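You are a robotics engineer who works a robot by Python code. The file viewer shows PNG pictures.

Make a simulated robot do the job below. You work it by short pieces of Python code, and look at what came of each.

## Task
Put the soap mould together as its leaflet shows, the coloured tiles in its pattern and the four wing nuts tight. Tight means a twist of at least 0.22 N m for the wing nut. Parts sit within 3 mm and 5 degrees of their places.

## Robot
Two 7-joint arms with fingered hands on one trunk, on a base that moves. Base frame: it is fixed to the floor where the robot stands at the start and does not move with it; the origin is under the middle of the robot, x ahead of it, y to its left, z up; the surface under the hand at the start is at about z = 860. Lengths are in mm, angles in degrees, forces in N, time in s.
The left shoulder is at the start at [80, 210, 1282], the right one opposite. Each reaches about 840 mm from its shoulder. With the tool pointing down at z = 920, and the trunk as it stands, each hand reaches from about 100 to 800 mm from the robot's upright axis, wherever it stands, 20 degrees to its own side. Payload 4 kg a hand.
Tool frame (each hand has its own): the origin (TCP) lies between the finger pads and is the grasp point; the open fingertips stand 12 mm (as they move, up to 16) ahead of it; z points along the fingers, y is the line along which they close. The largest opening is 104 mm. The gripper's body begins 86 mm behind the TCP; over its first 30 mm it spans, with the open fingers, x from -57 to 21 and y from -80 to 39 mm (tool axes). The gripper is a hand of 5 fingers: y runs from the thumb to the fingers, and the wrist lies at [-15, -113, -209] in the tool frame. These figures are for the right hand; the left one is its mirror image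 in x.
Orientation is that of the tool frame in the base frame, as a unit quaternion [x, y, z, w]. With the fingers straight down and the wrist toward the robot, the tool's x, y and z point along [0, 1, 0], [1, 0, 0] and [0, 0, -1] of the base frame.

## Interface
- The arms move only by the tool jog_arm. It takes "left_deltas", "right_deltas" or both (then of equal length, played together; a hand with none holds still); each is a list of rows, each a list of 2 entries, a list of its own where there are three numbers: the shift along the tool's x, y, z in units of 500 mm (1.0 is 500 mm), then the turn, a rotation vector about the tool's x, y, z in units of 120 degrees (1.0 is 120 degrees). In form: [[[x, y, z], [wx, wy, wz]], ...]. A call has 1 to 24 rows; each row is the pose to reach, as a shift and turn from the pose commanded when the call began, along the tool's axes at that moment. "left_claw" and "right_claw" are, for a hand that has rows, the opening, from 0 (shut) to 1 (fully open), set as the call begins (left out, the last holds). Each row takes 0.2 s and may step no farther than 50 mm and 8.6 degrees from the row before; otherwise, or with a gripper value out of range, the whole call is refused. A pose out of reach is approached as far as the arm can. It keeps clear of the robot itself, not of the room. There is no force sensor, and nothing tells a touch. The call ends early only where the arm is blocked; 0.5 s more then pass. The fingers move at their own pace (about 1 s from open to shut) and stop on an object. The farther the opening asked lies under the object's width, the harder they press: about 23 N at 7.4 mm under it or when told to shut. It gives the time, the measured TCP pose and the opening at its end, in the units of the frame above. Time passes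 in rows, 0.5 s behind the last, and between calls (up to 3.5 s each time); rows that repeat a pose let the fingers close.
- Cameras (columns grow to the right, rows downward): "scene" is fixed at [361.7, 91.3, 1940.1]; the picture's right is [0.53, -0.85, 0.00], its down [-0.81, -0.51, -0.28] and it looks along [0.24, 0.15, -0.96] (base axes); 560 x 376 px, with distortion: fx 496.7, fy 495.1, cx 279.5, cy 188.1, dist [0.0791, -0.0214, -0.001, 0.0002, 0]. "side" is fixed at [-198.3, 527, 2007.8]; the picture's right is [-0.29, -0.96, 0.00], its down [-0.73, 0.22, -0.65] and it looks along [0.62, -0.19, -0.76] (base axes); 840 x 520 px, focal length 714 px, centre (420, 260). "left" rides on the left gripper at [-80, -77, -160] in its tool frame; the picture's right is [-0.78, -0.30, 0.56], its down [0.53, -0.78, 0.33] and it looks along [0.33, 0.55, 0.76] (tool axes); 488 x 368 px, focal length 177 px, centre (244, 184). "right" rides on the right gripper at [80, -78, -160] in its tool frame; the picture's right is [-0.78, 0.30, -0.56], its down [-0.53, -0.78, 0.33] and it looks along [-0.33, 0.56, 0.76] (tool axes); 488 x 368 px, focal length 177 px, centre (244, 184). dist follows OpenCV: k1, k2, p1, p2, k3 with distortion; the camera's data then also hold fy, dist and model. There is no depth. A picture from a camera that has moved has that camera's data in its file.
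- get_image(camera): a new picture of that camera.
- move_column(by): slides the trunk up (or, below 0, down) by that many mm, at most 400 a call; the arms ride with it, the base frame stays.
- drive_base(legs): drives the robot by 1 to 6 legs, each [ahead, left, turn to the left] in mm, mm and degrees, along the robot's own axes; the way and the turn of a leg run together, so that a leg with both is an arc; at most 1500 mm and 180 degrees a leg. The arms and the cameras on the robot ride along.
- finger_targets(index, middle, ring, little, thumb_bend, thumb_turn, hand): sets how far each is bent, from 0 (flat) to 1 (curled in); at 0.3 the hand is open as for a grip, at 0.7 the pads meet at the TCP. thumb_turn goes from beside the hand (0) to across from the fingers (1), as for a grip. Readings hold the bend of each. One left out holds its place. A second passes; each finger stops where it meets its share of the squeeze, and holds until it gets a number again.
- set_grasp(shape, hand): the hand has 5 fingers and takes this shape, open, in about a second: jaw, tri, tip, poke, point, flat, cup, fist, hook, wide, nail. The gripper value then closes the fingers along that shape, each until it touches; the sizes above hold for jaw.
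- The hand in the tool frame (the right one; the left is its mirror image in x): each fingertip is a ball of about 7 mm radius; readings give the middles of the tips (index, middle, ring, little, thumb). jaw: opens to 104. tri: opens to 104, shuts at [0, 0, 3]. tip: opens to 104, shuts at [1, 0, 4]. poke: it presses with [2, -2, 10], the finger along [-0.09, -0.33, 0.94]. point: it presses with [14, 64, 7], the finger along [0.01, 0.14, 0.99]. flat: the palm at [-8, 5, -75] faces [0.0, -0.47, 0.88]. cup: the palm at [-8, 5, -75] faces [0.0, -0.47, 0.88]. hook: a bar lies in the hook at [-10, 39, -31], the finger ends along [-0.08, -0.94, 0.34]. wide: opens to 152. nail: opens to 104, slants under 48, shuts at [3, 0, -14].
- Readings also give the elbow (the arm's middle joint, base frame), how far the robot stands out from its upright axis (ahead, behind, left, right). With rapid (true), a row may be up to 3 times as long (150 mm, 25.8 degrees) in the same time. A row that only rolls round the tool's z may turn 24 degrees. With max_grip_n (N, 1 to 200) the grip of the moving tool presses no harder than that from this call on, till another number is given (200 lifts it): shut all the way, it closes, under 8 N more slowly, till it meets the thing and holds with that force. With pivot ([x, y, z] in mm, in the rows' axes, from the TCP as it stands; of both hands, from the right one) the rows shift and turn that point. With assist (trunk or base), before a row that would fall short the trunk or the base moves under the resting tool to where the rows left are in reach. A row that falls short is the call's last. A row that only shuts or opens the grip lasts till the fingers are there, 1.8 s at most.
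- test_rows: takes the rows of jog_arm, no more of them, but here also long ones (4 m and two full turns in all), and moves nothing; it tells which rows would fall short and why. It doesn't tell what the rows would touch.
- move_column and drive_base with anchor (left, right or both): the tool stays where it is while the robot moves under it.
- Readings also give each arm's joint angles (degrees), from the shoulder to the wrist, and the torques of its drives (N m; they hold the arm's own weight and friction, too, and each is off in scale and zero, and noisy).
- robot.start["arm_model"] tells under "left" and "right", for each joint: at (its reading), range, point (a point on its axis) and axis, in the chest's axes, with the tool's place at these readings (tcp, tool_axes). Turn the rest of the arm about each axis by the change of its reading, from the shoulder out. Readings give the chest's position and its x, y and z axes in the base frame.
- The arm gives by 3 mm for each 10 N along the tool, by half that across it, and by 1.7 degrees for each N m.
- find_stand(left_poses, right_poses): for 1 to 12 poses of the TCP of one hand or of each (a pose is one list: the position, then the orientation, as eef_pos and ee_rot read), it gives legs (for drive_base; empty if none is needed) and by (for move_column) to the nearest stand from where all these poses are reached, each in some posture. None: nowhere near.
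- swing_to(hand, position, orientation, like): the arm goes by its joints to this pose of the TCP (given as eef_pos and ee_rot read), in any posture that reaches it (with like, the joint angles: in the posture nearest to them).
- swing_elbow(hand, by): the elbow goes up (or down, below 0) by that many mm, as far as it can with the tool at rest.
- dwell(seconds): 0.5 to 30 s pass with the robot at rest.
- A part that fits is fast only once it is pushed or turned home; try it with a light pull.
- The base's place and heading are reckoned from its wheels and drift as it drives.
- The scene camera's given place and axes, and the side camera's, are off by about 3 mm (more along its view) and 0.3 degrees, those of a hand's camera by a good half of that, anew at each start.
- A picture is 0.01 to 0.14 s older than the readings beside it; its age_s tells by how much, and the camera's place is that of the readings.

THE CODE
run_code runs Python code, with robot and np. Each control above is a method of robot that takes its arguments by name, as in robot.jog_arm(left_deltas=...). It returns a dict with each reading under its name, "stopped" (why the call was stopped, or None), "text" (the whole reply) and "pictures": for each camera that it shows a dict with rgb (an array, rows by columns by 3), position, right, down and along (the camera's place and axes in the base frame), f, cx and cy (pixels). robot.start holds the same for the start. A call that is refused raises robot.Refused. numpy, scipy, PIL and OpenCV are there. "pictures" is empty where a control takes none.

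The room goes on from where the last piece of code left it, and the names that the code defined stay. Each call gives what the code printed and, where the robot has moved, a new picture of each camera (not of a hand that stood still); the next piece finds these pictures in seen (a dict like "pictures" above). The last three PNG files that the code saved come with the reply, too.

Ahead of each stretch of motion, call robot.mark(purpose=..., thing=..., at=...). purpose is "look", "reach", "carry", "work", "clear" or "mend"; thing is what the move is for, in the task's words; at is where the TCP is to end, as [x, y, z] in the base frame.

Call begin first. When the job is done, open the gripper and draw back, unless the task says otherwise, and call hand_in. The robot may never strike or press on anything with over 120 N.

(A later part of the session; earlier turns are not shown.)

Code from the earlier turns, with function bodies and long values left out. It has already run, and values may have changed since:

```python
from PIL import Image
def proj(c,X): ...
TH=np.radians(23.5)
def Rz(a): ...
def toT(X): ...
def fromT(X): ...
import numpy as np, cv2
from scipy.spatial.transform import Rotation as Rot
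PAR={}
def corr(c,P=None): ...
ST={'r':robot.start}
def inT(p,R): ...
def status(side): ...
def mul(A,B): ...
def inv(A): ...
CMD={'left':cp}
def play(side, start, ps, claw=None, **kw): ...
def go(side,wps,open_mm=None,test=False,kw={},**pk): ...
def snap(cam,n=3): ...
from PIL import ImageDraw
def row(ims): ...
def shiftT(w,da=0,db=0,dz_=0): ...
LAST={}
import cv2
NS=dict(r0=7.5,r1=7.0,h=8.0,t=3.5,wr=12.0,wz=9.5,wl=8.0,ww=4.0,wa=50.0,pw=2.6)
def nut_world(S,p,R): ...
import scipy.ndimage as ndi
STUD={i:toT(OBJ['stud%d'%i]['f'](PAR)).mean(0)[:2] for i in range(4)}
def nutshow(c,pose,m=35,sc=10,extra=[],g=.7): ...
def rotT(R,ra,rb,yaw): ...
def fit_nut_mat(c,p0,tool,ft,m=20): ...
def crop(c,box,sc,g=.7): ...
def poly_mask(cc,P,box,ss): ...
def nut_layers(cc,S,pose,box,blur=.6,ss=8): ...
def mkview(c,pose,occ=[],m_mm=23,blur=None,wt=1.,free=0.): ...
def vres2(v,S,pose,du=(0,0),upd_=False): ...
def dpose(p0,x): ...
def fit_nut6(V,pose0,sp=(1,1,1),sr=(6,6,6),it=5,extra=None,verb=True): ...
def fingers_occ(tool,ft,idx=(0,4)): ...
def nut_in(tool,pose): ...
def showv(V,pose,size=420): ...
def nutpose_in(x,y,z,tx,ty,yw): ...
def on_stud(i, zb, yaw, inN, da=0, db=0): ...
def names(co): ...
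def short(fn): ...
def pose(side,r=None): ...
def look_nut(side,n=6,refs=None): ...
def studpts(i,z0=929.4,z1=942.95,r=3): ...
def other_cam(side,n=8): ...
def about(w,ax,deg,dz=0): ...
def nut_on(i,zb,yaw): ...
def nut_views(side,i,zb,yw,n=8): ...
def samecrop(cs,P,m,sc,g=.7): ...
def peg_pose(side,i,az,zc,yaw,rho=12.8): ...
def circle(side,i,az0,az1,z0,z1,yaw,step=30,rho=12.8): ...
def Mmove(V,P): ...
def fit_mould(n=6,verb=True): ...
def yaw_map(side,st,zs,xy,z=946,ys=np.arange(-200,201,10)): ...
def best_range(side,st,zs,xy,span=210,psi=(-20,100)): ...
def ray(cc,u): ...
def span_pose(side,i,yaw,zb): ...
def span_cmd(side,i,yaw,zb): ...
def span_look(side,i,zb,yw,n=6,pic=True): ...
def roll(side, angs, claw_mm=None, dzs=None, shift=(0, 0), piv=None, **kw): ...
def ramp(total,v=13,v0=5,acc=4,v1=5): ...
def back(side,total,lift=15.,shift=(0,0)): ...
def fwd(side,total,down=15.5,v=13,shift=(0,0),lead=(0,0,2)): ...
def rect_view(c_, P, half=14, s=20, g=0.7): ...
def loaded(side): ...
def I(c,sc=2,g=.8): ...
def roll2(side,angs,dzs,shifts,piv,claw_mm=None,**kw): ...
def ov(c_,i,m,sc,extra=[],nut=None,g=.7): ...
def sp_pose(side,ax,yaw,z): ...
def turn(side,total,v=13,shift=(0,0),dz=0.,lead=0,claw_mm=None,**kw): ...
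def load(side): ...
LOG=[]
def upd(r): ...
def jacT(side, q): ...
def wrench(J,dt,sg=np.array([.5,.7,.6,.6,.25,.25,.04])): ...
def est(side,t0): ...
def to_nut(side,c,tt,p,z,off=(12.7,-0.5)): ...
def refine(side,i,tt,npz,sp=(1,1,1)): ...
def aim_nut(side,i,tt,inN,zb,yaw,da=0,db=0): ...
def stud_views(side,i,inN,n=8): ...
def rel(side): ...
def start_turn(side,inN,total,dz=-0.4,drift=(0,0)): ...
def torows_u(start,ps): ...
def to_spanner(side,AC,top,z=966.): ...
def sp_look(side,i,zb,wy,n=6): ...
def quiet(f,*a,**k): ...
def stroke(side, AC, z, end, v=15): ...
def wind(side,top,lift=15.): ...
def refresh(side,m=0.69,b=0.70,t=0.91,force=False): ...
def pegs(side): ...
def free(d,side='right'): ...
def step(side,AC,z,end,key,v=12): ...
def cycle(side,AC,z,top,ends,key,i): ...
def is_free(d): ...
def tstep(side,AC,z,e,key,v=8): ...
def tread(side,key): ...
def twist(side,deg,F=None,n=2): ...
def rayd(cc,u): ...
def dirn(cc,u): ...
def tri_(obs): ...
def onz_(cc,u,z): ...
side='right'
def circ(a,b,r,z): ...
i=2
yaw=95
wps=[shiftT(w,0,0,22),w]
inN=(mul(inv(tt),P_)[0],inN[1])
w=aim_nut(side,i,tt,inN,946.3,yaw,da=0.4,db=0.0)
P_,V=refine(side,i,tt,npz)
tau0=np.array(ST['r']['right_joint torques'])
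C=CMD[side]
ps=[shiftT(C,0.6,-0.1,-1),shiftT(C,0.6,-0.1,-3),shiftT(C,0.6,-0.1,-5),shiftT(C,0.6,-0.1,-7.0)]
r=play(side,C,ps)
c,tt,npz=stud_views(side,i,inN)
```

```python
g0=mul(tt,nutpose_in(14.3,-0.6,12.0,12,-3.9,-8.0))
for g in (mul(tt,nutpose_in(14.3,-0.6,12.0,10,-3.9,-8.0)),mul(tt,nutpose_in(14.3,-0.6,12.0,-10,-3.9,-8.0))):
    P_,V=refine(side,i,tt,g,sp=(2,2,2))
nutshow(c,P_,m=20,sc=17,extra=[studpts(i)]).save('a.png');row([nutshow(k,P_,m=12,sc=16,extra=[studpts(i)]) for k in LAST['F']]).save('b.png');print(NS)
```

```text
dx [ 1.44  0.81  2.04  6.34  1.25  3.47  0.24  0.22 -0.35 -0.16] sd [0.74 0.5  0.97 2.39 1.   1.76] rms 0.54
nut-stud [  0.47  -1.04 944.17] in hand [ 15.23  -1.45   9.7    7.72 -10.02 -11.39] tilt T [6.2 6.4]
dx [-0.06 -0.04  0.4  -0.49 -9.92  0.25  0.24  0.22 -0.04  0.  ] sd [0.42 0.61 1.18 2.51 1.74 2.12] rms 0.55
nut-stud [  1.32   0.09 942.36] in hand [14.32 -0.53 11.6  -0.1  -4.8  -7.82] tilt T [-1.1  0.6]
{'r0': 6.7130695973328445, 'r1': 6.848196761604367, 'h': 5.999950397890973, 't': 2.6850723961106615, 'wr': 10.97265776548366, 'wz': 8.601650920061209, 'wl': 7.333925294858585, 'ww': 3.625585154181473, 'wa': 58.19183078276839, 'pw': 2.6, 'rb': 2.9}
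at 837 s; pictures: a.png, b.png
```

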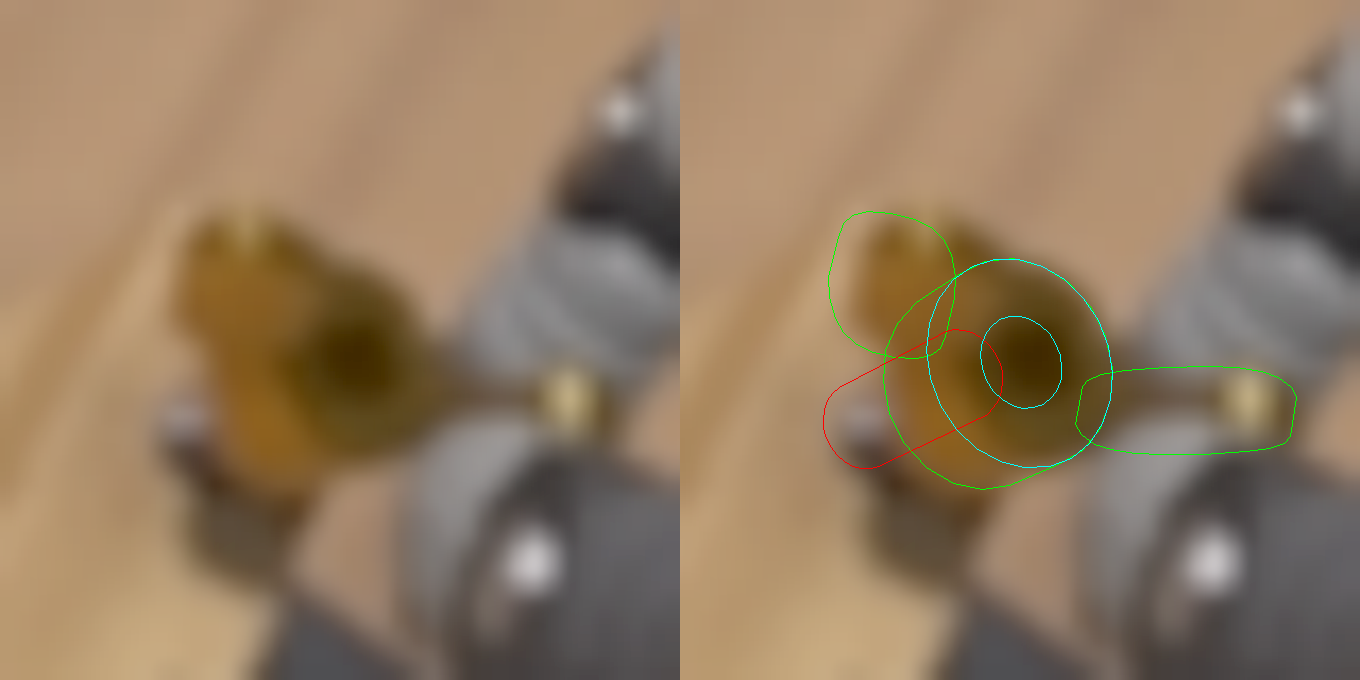

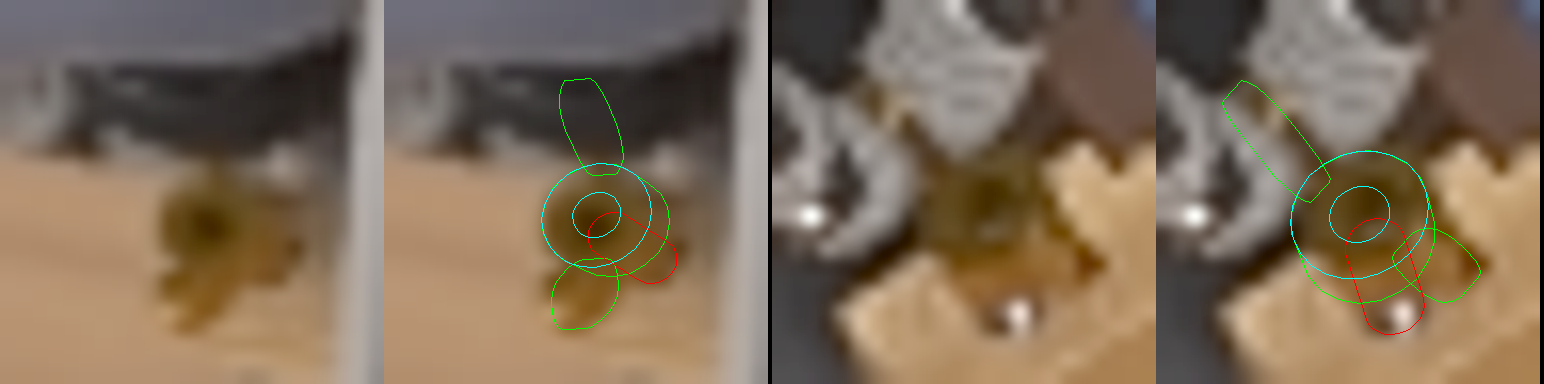

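```python
cpre=c;ttpre=tt
piv=tt[1].T@(fromT(np.array([STUD[i][0]+0.5,STUD[i][1],943.]))-tt[0]);print(piv)
C=CMD[side];ps=[]
for a in (3,6,9,11):
    R2=C[1]@Rot.from_rotvec([0,-np.radians(a),0]).as_matrix();ps.append((C[0]+C[1]@piv-R2@piv,R2))
robot.mark(purpose="mend",thing="wing nut",at=[float(x) for x in ps[-1][0]])
r=play(side,C,ps);status(side);print(wrench(jacT(side,r['right_joint angles']),np.array(r['right_joint torques'])-tau0)[0],r['right_joint torques'],inT(*CMD[side]))
inN2=nutpose_in(15.0,-0.8,10.7,11,-3.9,-8.0)
c,tt,npz=stud_views(side,i,inN2)
```

```text
[15.14 -0.5  10.95]
t=838.3 right T [-85.14 144.54 956.4   94.98  11.54   4.78] w 1.2 q [65.2, 87.2, -117.2, 114.0, 54.1, -26.7, 11.7] elbowT [ -57. -263. 1274.] stopped None
[-0.05  2.    4.15 -0.07] [-0.73, 6.64, 2.94, 0.88, -0.2, 0.8, -0.08] [-83.93 143.9  955.09  94.73  11.42   4.6 ]
true [-86.34 143.49 958.24  94.87  11.43   4.69] cmd [-83.93 143.9  955.09  94.73  11.42   4.6 ]
nut [ -3.92  -1.12 944.66] [2.3, 5.9, 2.1] [-0.1, -4.6, 2.1]
at 838 s; pictures: scene, right, side, a.png, b.png
```

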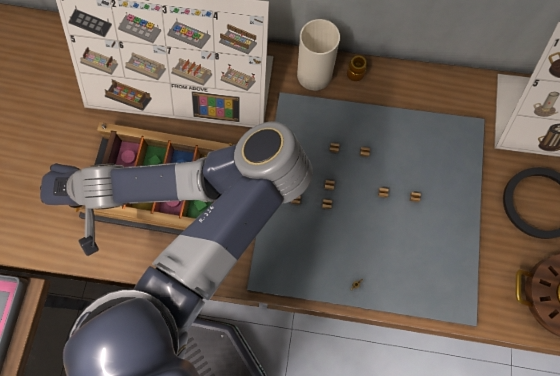

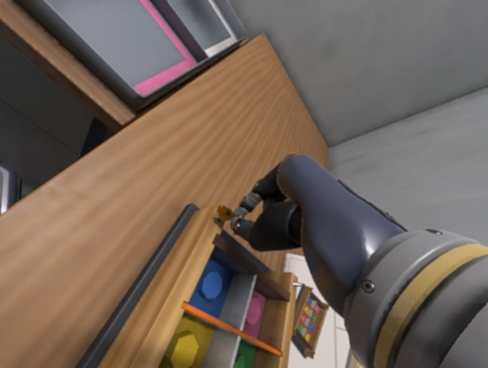

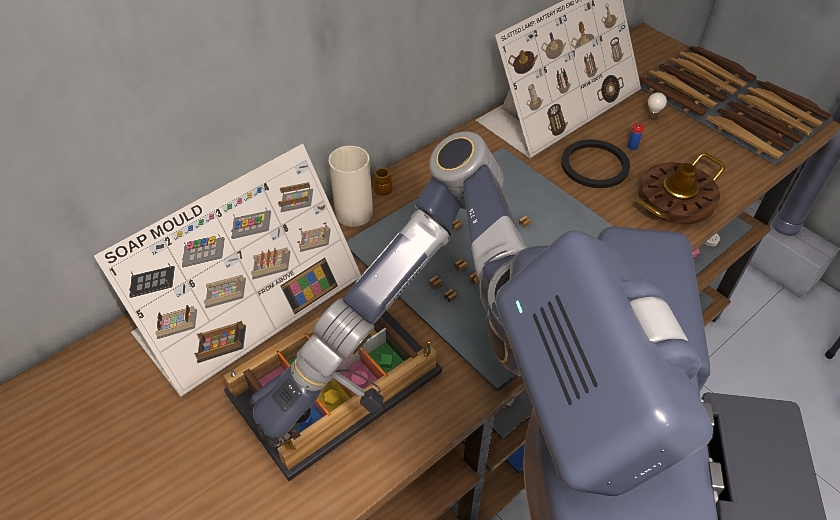

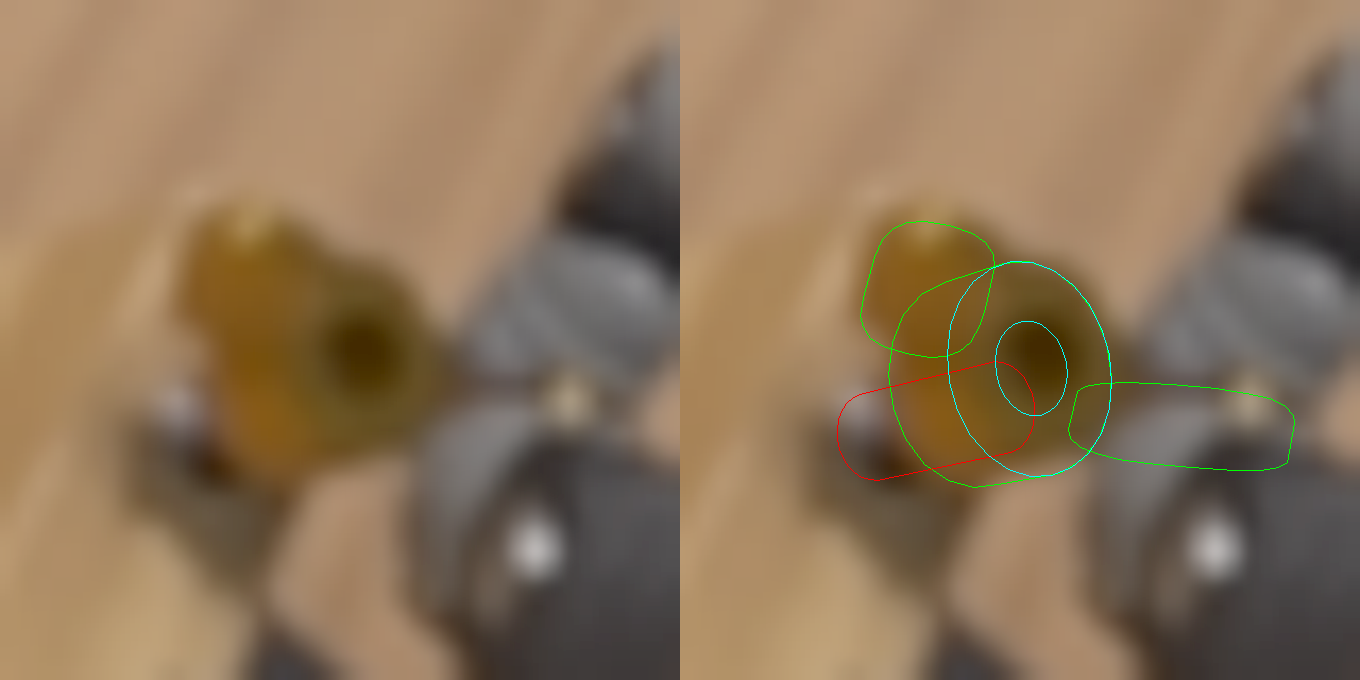

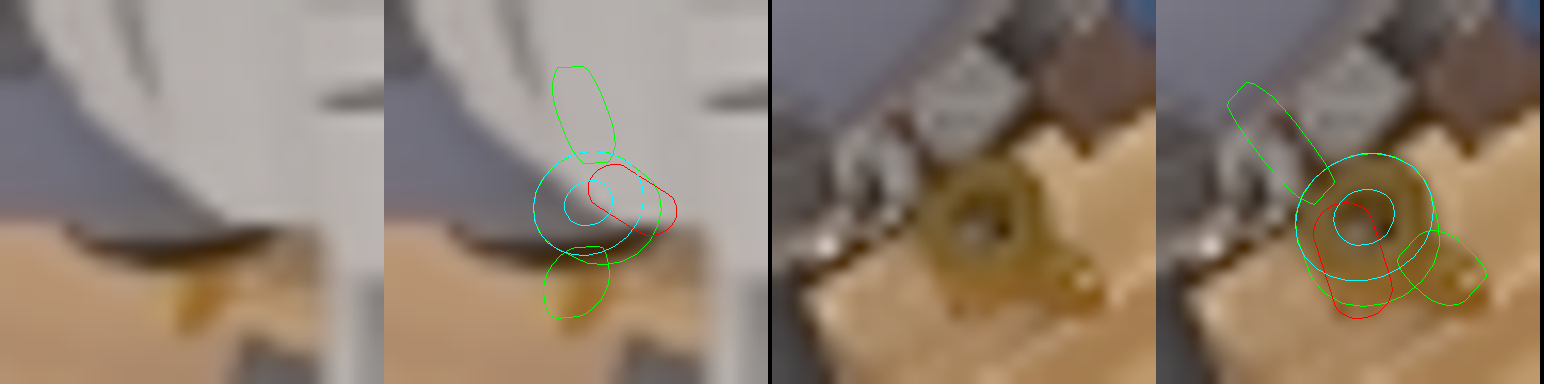

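```python
print(ST['r']['right_bend'],ST['r']['right_fingertips'],ST['r']['right_grip_width'])
for L in LOG[-7:]: print(L['time'],L['right_bend'],L['right_fingertips'][0],L['right_fingertips'][4],L['right_grip_width'])
b=(208,196,258,238)
row([crop(k,b,13,.7) for k in (cpre,c)]).save('a.png')
s_=snap('side',16);row([crop(s_,(268,425,308,460),20,.7)]).save('b.png')
```

```text
[0.7, 1.0, 1.0, 1.0, 0.7, 1.0] [[2.3, 5.9, 2.1], [-8.6, -2.5, -59.1], [-24.9, -3.8, -66.0], [-36.8, -4.7, -70.2], [-0.1, -4.6, 2.1]] 1.2
828.1 [0.68, 0.93, 0.95, 0.96, 0.7, 1.0] [1.2, 7.3, 3.8] [0.7, -7.0, 3.5] 0.0
830.1 [0.7, 1.0, 1.0, 1.0, 0.71, 1.0] [0.9, 7.1, 4.1] [-0.2, -6.3, 2.1] 2.1
832.7 [0.7, 1.0, 1.0, 1.0, 0.71, 1.0] [0.9, 7.1, 4.1] [-0.2, -6.3, 2.1] 2.1
835.1 [0.7, 1.0, 1.0, 1.0, 0.7, 1.0] [0.9, 7.1, 4.1] [0.2, -7.1, 2.9] 1.2
836.0 [0.7, 1.0, 1.0, 1.0, 0.7, 1.0] [0.9, 7.1, 4.1] [0.2, -7.1, 2.9] 1.2
837.1 [0.7, 1.0, 1.0, 1.0, 0.7, 1.0] [0.9, 7.1, 4.1] [-0.5, -6.1, 3.3] 1.2
838.3 [0.7, 1.0, 1.0, 1.0, 0.7, 1.0] [2.3, 5.9, 2.1] [-0.1, -4.6, 2.1] 1.2
at 838 s; pictures: a.png, b.png
```

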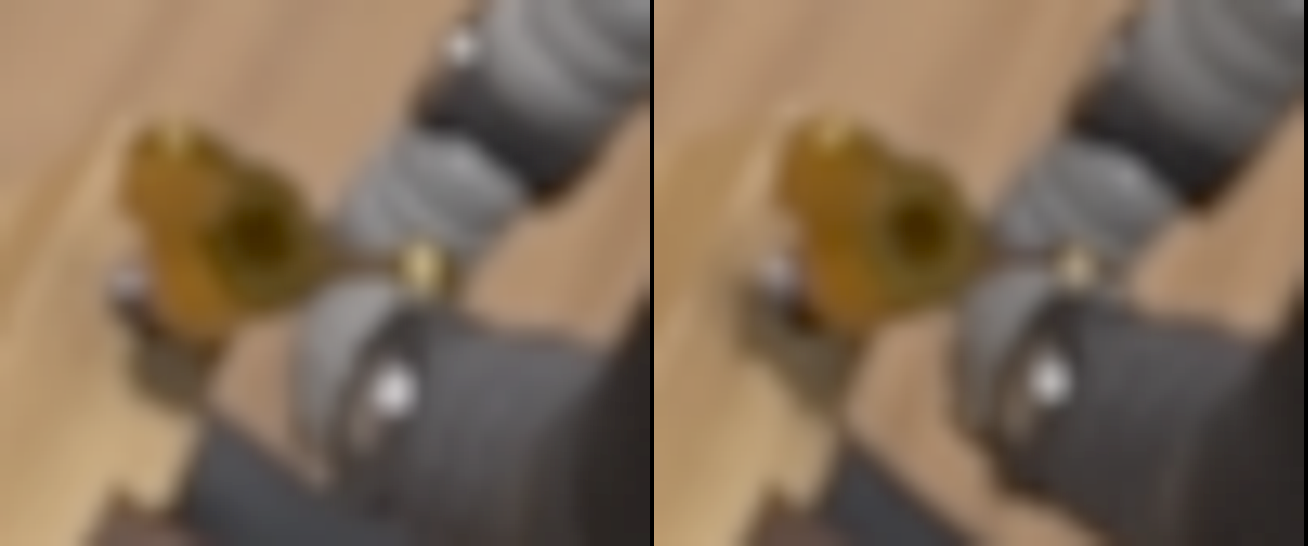

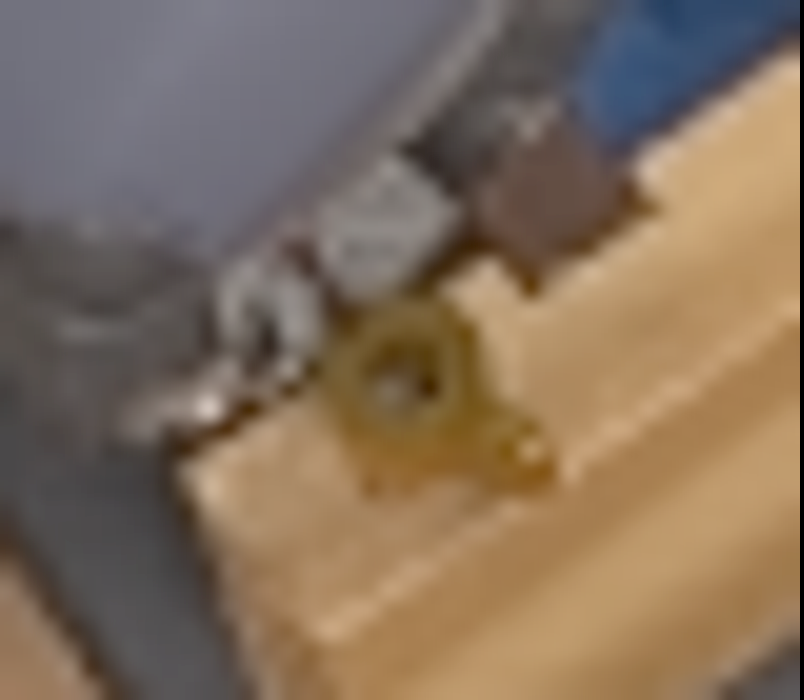

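```python
C=CMD[side];ps=[shiftT(C,0,0,3),shiftT(C,1.5,0.6,7),shiftT(C,3.2,1.3,10),shiftT(C,3.6,1.5,11)]
robot.mark(purpose="mend",thing="wing nut",at=[float(x) for x in ps[-1][0]])
r=play(side,C,ps);status(side);print(r['right_joint torques'],inT(*CMD[side]))
c,tt,npz=stud_views(side,i,inN2,n=16)
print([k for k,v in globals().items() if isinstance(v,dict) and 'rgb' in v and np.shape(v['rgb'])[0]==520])
```

```text
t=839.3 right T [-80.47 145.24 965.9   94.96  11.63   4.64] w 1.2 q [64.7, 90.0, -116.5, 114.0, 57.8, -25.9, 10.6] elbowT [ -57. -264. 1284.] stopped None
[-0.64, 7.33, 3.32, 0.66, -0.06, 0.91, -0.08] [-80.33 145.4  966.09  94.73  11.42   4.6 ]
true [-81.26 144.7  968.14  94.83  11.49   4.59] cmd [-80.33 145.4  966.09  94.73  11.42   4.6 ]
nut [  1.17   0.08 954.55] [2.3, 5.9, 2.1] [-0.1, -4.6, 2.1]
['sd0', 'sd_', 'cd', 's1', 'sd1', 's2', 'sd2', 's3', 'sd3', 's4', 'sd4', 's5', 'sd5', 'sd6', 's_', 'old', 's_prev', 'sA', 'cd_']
at 839 s; pictures: scene, right, side, a.png, b.png
```

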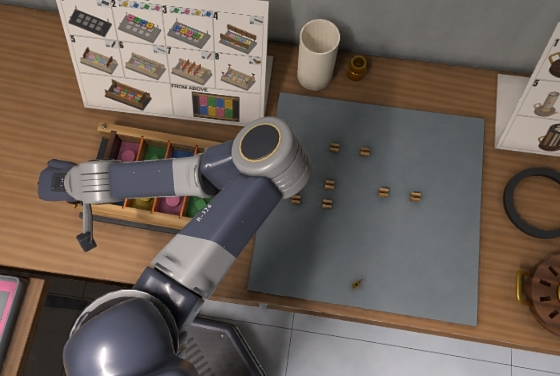

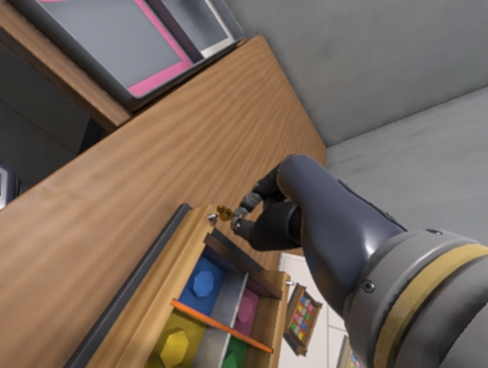

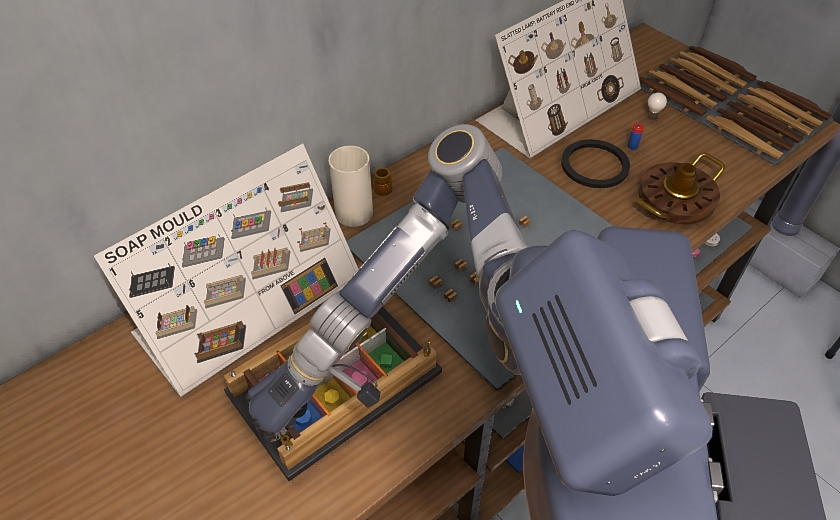

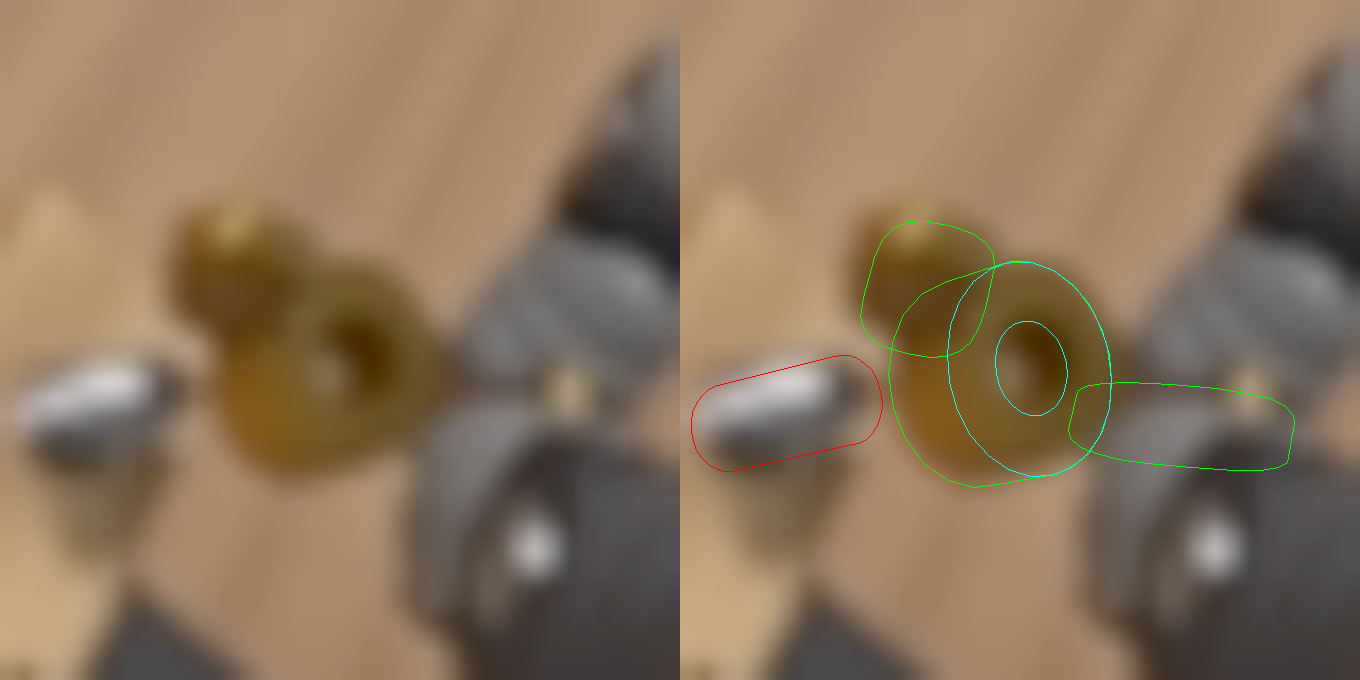

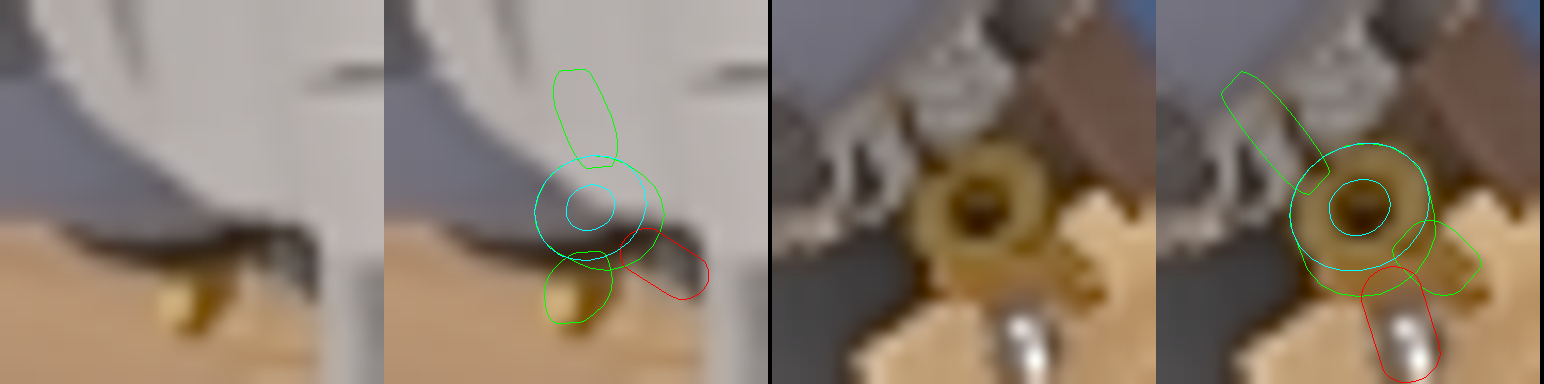

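```python
P_,V=refine(side,i,tt,mul(tt,nutpose_in(14.6,-0.5,12,6,-3.9,-8.0)),sp=(1.5,1.5,1.5))
def chview(c,P,m,sc,extra,du=(0,0),cen=None):
    cc=corr(c,PAR);cc=dict(cc);u=proj(cc,cen if cen is not None else P[0])[0].astype(int);b=np.array([u[0]-m,u[1]-m,u[0]+m,u[1]+m]);cc['cx']+=du[0];cc['cy']+=du[1]
    x=np.asarray(c.get('f32',c['rgb'])).astype(float)[b[1]:b[3],b[0]:b[2]];s=(x[...,0]-x[...,2])/(x[...,0]+x[...,2]+1);out=[]
    for y in (s/0.75*255,x[...,2]*1.6):
        im=Image.fromarray(np.clip(y,0,255).astype(np.uint8)).resize((2*m*sc,2*m*sc),Image.BICUBIC).convert('RGB');dr=ImageDraw.Draw(im)
        for Q,cl in [(Q,(0,255,0)) for Q in nut_world(NS,*P)]+[(Q,(255,0,0)) for Q in extra]:
            uu=(proj(cc,Q)-b[:2]+.5)*sc;h=cv2.convexHull(uu.astype(np.float32)).reshape(-1,2);dr.line([tuple(q) for q in np.r_[h,h[:1]]],fill=cl)
        th=np.linspace(0,2*np.pi,25)
        for r_ in (3,NS['r1']): dr.line([tuple(q) for q in (proj(cc,P[0]+np.c_[r_*np.cos(th),r_*np.sin(th),NS['h']+0*th]@P[1].T)-b[:2]+.5)*sc],fill=(0,255,255))
        out.append(im)
    return row(out)
chview(c,P_,19,19,[studpts(i)]).save('a.png');chview(LAST['F'][1],P_,13,28,[studpts(i)]).save('b.png')
```

```text
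dx [ 0.57  0.18  2.09 -1.02  0.89 -1.32  0.48  0.03  0.07  0.05] sd [0.58 0.45 0.92 1.57 0.79 1.26] rms 0.51
nut-stud [  1.06   0.2  955.4 ] in hand [14.92 -0.61  9.85  5.26 -2.79 -6.55] tilt T [-6.5 -1.4]
at 839 s; pictures: a.png, b.png
```

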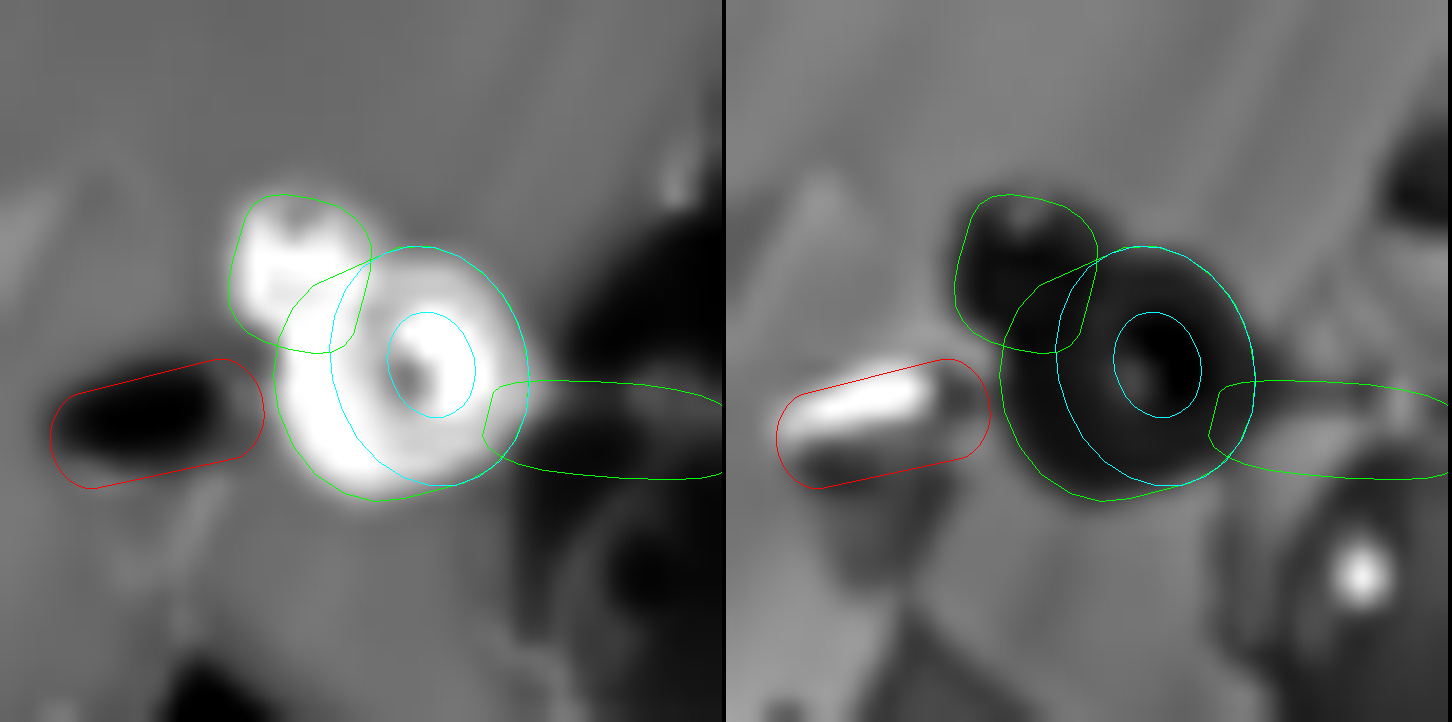

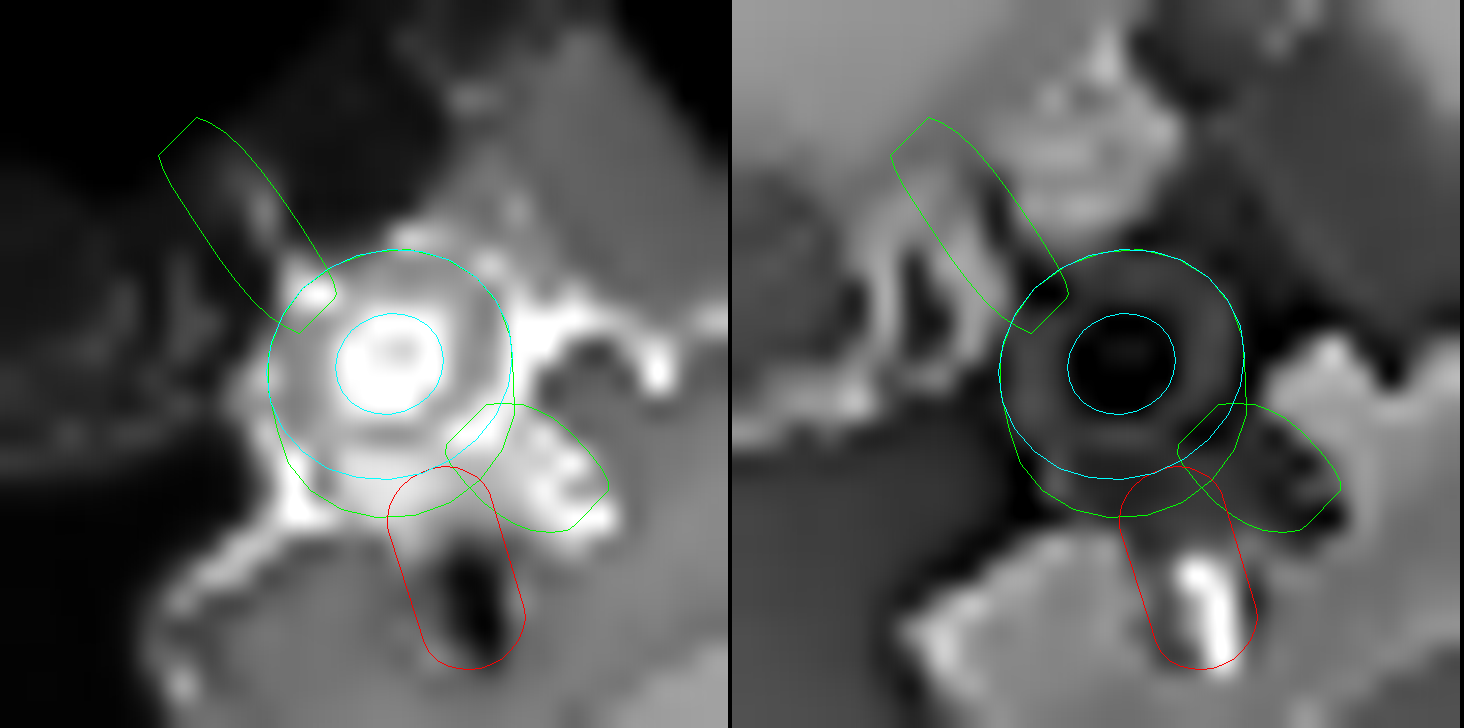

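```python
def stud_prof(c,i,zs=(932,935,938),show=True):
    cc=corr(c,PAR);x=np.asarray(c.get('f32',c['rgb'])).astype(float);S0=fromT(np.array([*STUD[i],936.]));v=S0-cc['position'];n=np.cross([0,0,1.],v);n/=np.linalg.norm(n)
    nT=Rz(-TH)@n;s=np.arange(-8,8.01,0.5);out=[]
    for z in zs:
        P=fromT(np.array([*STUD[i],z]))+s[:,None]*n;u=proj(cc,P)
        y=np.stack([ndi.map_coordinates(x[...,k],[u[:,1],u[:,0]],order=3) for k in range(3)],1);out.append(y)
    y=np.mean(out,0)
    if show:
        print(c['name'],'dir',nT[:2].round(2));print(' s  ',' '.join('%4.0f'%v for v in s[::2]))
        for o in out: print(' R-B',' '.join('%4.0f'%v for v in (o[:,0]-o[:,2])[::2]));
        for o in out: print(' B  ',' '.join('%4.0f'%v for v in o[::2,2]))
    return s,y,nT[:2]
_=stud_prof(c,i,zs=(932,934,936,938));_=stud_prof(LAST['F'][1],i,zs=(930,932,934))
for k in ('s_prev','sA','cd_','old'): print(k,globals()[k].get('time'),globals()[k].get('vid'))
```

```text
right dir [-0.71  0.71]
 s     -8   -7   -6   -5   -4   -3   -2   -1    0    1    2    3    4    5    6    7    8
 R-B   51   48   46   42   35   25   15    7    2    2    9   25   47   66   76   80   82
 R-B   47   44   41   38   31   22   12    5    0    1    7   24   45   65   76   81   82
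 R-B   48   44   40   37   31   22   12    4    0    0    8   24   46   66   77   81   82
 R-B   54   48   43   38   32   23   13    5    0    1    9   27   50   68   78   81   82
 B     47   49   52   51   41   28   33   48   89  144  158  114   78   77   78   76   76
 B     44   45   47   46   38   33   40   56   92  142  162  131   91   80   77   75   75
 B     40   38   39   40   40   43   51   62   92  149  181  147  101   83   79   75   75
 B     51   41   34   33   37   44   55   64   96  157  186  141  101   88   82   76   75
side dir [0.31 0.95]
 s     -8   -7   -6   -5   -4   -3   -2   -1    0    1    2    3    4    5    6    7    8
 R-B   87   85   81   72   58   42   27   14   12   22   33   49   66   78   84   86   86
 R-B   87   85   80   71   57   40   27   18   14   20   32   49   66   77   83   85   86
 R-B   87   85   81   72   58   41   27   18   15   22   35   52   67   78   83   85   86
 B     73   72   81   83   54   25   95  191  148   65   46   50   69   86   87   85   83
 B     75   63   69   81   59   38   91  156  123   60   48   58   70   89   92   86   83
 B     40   34   40   62   66   57   95  173  173   86   53   73   86   93   90   84   83
s_prev None v582
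sA None v625
cd_ None v696
old None v429
at 839 s; pictures: none, as the robot has not moved
```

```python
inN=mul(inv(tt),P_);inN=(inN[0],nutpose_in(0,0,0,5.3,-3.0,-7)[1])
w=aim_nut(side,i,tt,inN,954,yaw,da=-0.45,db=0.05);print(inT(*w))
robot.mark(purpose="carry",thing="wing nut",at=[float(x) for x in w[0]])
r=go(side,[w],v=6,v0=4,v1=3,w=3)
def stud_off(c,i,zs):
    s,y,n=stud_prof(c,i,zs,show=False);d=y[:,0]-y[:,2];k=np.argmin(ndi.gaussian_filter1d(d,2));lo=d[k]
    L=d[(s>=s[k]-7)&(s<=s[k]-5.5)].mean();R=d[(s>=s[k]+5.5)&(s<=s[k]+7)].mean()
    e0=np.interp(-(L+lo)/2,-np.minimum.accumulate(d[max(k-14,0):k+1]),s[max(k-14,0):k+1]);e1=np.interp((R+lo)/2,np.maximum.accumulate(d[k:k+15]),s[k:k+15])
    return (e0+e1)/2,e1-e0,n,(round(L),round(lo),round(R))
def rel(side,i,tt,npz,zs_h=(932,934,936),zs_s=(930,932),sp=(1,1,1)):
    occ=fingers_occ(tt,ST['r'][side+'_fingertips'])+[studpts(i,r=3.4)]
    V=[mkview(LAST['c'],npz,occ),mkview(LAST['F'][1],npz,occ)]
    P_=fit_nut6(V,npz,sp=sp);d=(toT(P_[0])-[*STUD[i],0]);print('nut-model',d.round(2),'in hand',nut_in(tt,P_),'tilt T',np.degrees((Rz(-TH)@P_[1][:,2])[:2]).round(1))
    A=[];b=[]
    for k,zs in((LAST['c'],zs_h),(LAST['F'][1],zs_s)):
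        o,wd,n,lv=stud_off(k,i,zs);print('  ',k['name'],'stud off',round(o,2),'width',round(wd,1),n.round(2),lv);A.append(n);b.append(d[:2]@n-o)
    e=np.linalg.solve(A,b);print('nut - real stud',e.round(2),'perp',np.round(b,2))
    chview(LAST['c'],P_,19,19,[studpts(i)]).save('a.png');chview(LAST['F'][1],P_,13,28,[studpts(i)]).save('b.png');return P_,e
c,tt,npz=stud_views(side,i,inN,n=16)
P_,e=rel(side,i,tt,npz)
```

```text
[-80.49 145.65 963.16  94.93   4.94   3.46]
t=841.2 right T [-80.37 145.74 962.6   94.93   4.87   3.49] w 1.2 q [60.1, 97.2, -122.0, 109.2, 82.3, -17.0, -3.0] elbowT [ -55. -238. 1329.] stopped None
true [-79.85 145.08 963.73  95.03   4.86   3.66] cmd [-80.49 145.65 963.16  94.93   4.94   3.46]
nut [  1.09   0.22 952.55] [2.3, 5.9, 2.1] [-0.1, -4.6, 2.1]
dx [ 0.85  0.46  0.46  1.87 -0.47  0.77] sd [0.29 0.2  0.4  1.79 0.84 1.43] rms 0.5
nut-model [  0.36  -0.41 953.02] in hand [15.66 -1.15  9.29  5.54 -4.93 -7.64] tilt T [0.2 1.7]
   right stud off -1.05 width 6.5 [-0.78  0.63] (48, 0, 74)
   side stud off -0.15 width 6.3 [0.31 0.95] (84, 14, 84)
nut - real stud [-0.61  0.07] perp [ 0.52 -0.13]
at 841 s; pictures: scene, right, side, a.png, b.png
```

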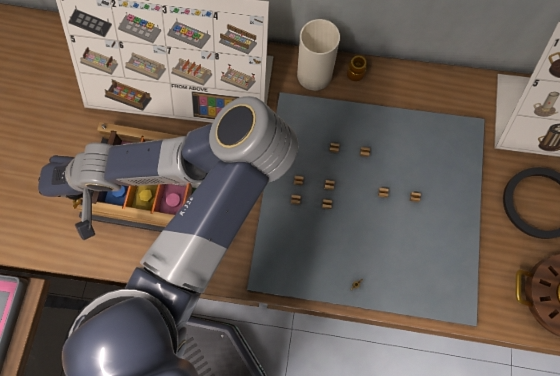

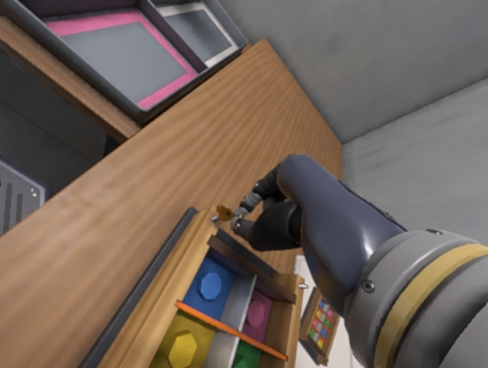

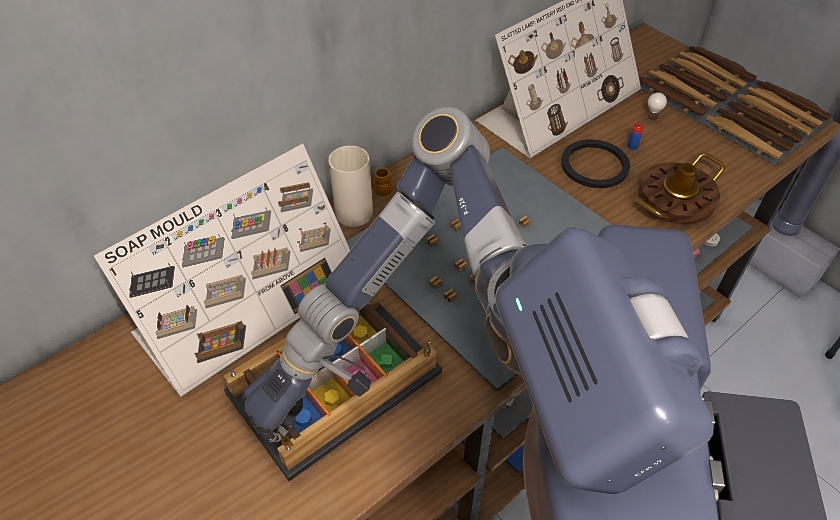

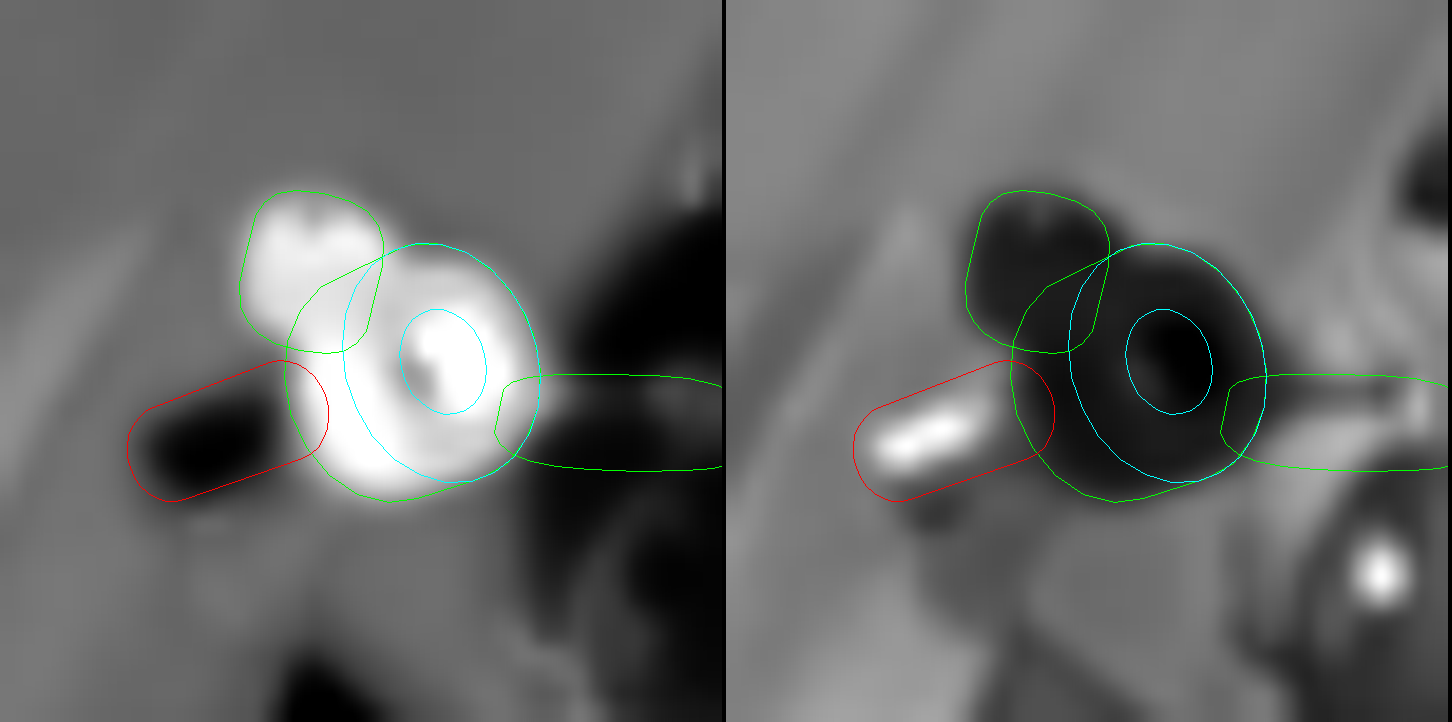

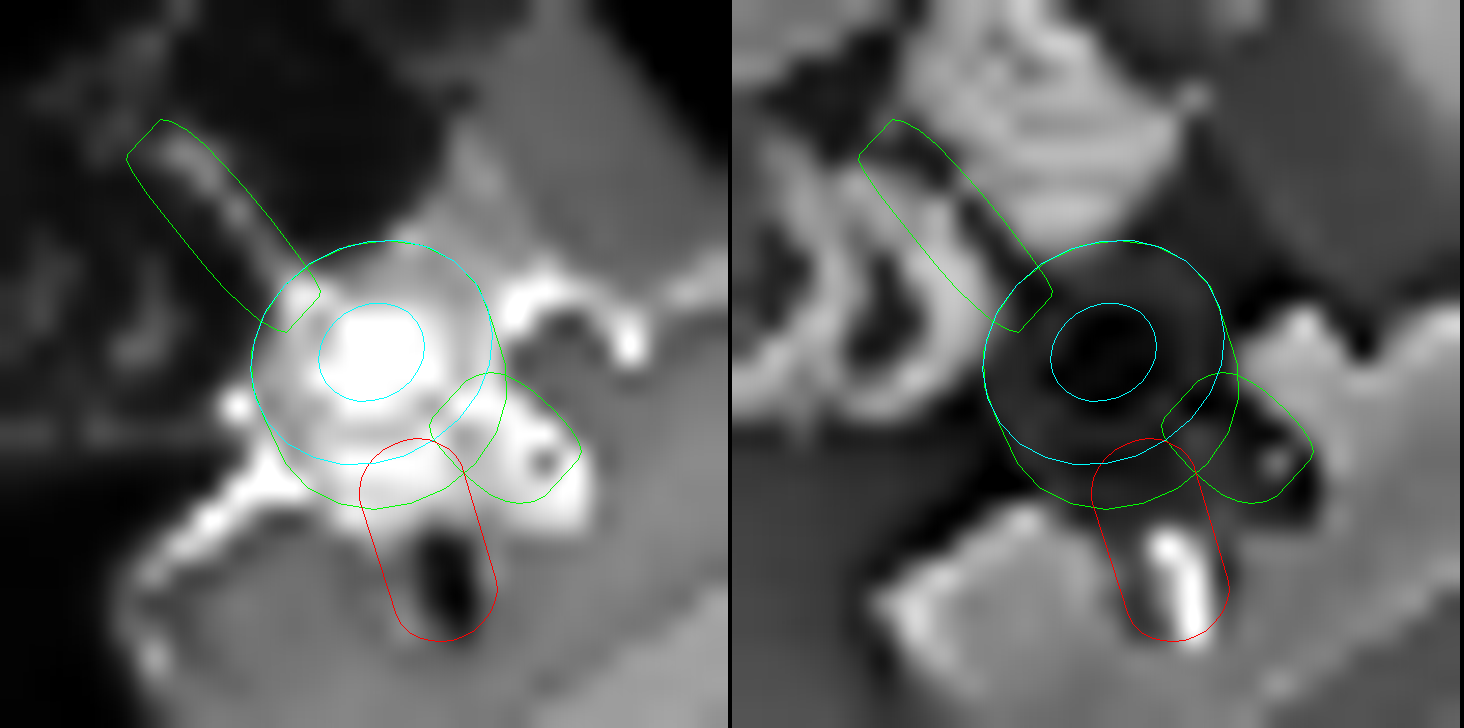

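```python
def rel(side,i,tt,npz,zs_h=(932,934,936),zs_s=(930,932),sp=(1,1,1),scene=False):
    occ=fingers_occ(tt,ST['r'][side+'_fingertips'])+[studpts(i,r=3.4)]
    V=[mkview(LAST['c'],npz,occ),mkview(LAST['F'][1],npz,occ,free=3.)]
    P_=fit_nut6(V,npz,sp=sp);d=(toT(P_[0])-[*STUD[i],0]);print('nut-model',d.round(2),'in hand',nut_in(tt,P_),'tilt T',np.degrees((Rz(-TH)@P_[1][:,2])[:2]).round(1))
    A=[];b=[]
    for v,zs in zip(V,(zs_h,zs_s)):
        k=v['c'];o,wd,n,lv=stud_off(k,i,zs);cc=v['cc'];u0=proj(cc,P_[0])[0]
        J=np.stack([proj(cc,P_[0]+Rz(TH)@e_)[0]-u0 for e_ in np.eye(3)[:2]],1);sh=np.linalg.solve(J,v.get('du',np.zeros(2)))
        print('  ',k['name'],'stud off',round(o,2),'width',round(wd,1),n.round(2),lv,'nut at this height',(d[:2]+sh).round(2));A.append(n);b.append((d[:2]+sh)@n-o)
    e=np.linalg.solve(A,b);print('nut - real stud',e.round(2),'perp',np.round(b,2))
    chview(LAST['c'],P_,19,19,[studpts(i)]).save('a.png');chview(LAST['F'][1],P_,13,28,[studpts(i)],du=V[1]['du']).save('b.png');return P_,e
P_,e=rel(side,i,tt,npz)
_=stud_prof(c,i,zs=(930,932,934,936));crop(c,(200,200,240,236),22,.8).save('c.png')
```

```text
dx [0.47 0.38 0.22 3.05 0.34 1.38 0.65 0.33] sd [0.81 0.6  1.28 1.83 0.97 1.47] rms 0.49
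nut-model [  0.72  -0.25 952.78] in hand [15.31 -1.04  9.57  4.56 -5.99 -8.29] tilt T [-0.8  2.7]
   right stud off -1.05 width 6.5 [-0.78  0.63] (48, 0, 74) nut at this height [ 0.72 -0.25]
   side stud off -0.15 width 6.3 [0.31 0.95] (84, 14, 84) nut at this height [-0.44 -0.73]
nut - real stud [-0.8  -0.45] perp [ 0.34 -0.68]
right dir [-0.78  0.63]
 s     -8   -7   -6   -5   -4   -3   -2   -1    0    1    2    3    4    5    6    7    8
 R-B   55   53   47   37   24   13    7    6    9   21   38   56   68   73   75   76   77
 R-B   51   48   42   32   19    9    2    0    4   15   33   53   66   73   76   77   78
 R-B   49   47   42   32   20    9    2   -0    3   14   33   52   66   73   77   78   80
 R-B   49   47   44   35   23   12    4    1    4   16   35   54   68   74   77   79   81
 B     56   58   55   42   40   46   63  113  156  139   96   77   76   75   76   78   81
 B     53   55   51   37   35   45   66  111  154  140   94   74   75   76   76   79   81
 B     52   54   52   43   39   47   62  107  154  148   99   75   73   74   76   79   81
 B     50   51   52   51   48   49   63  110  158  147  100   76   73   73   74   78   81
at 841 s; pictures: a.png, b.png, c.png
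```

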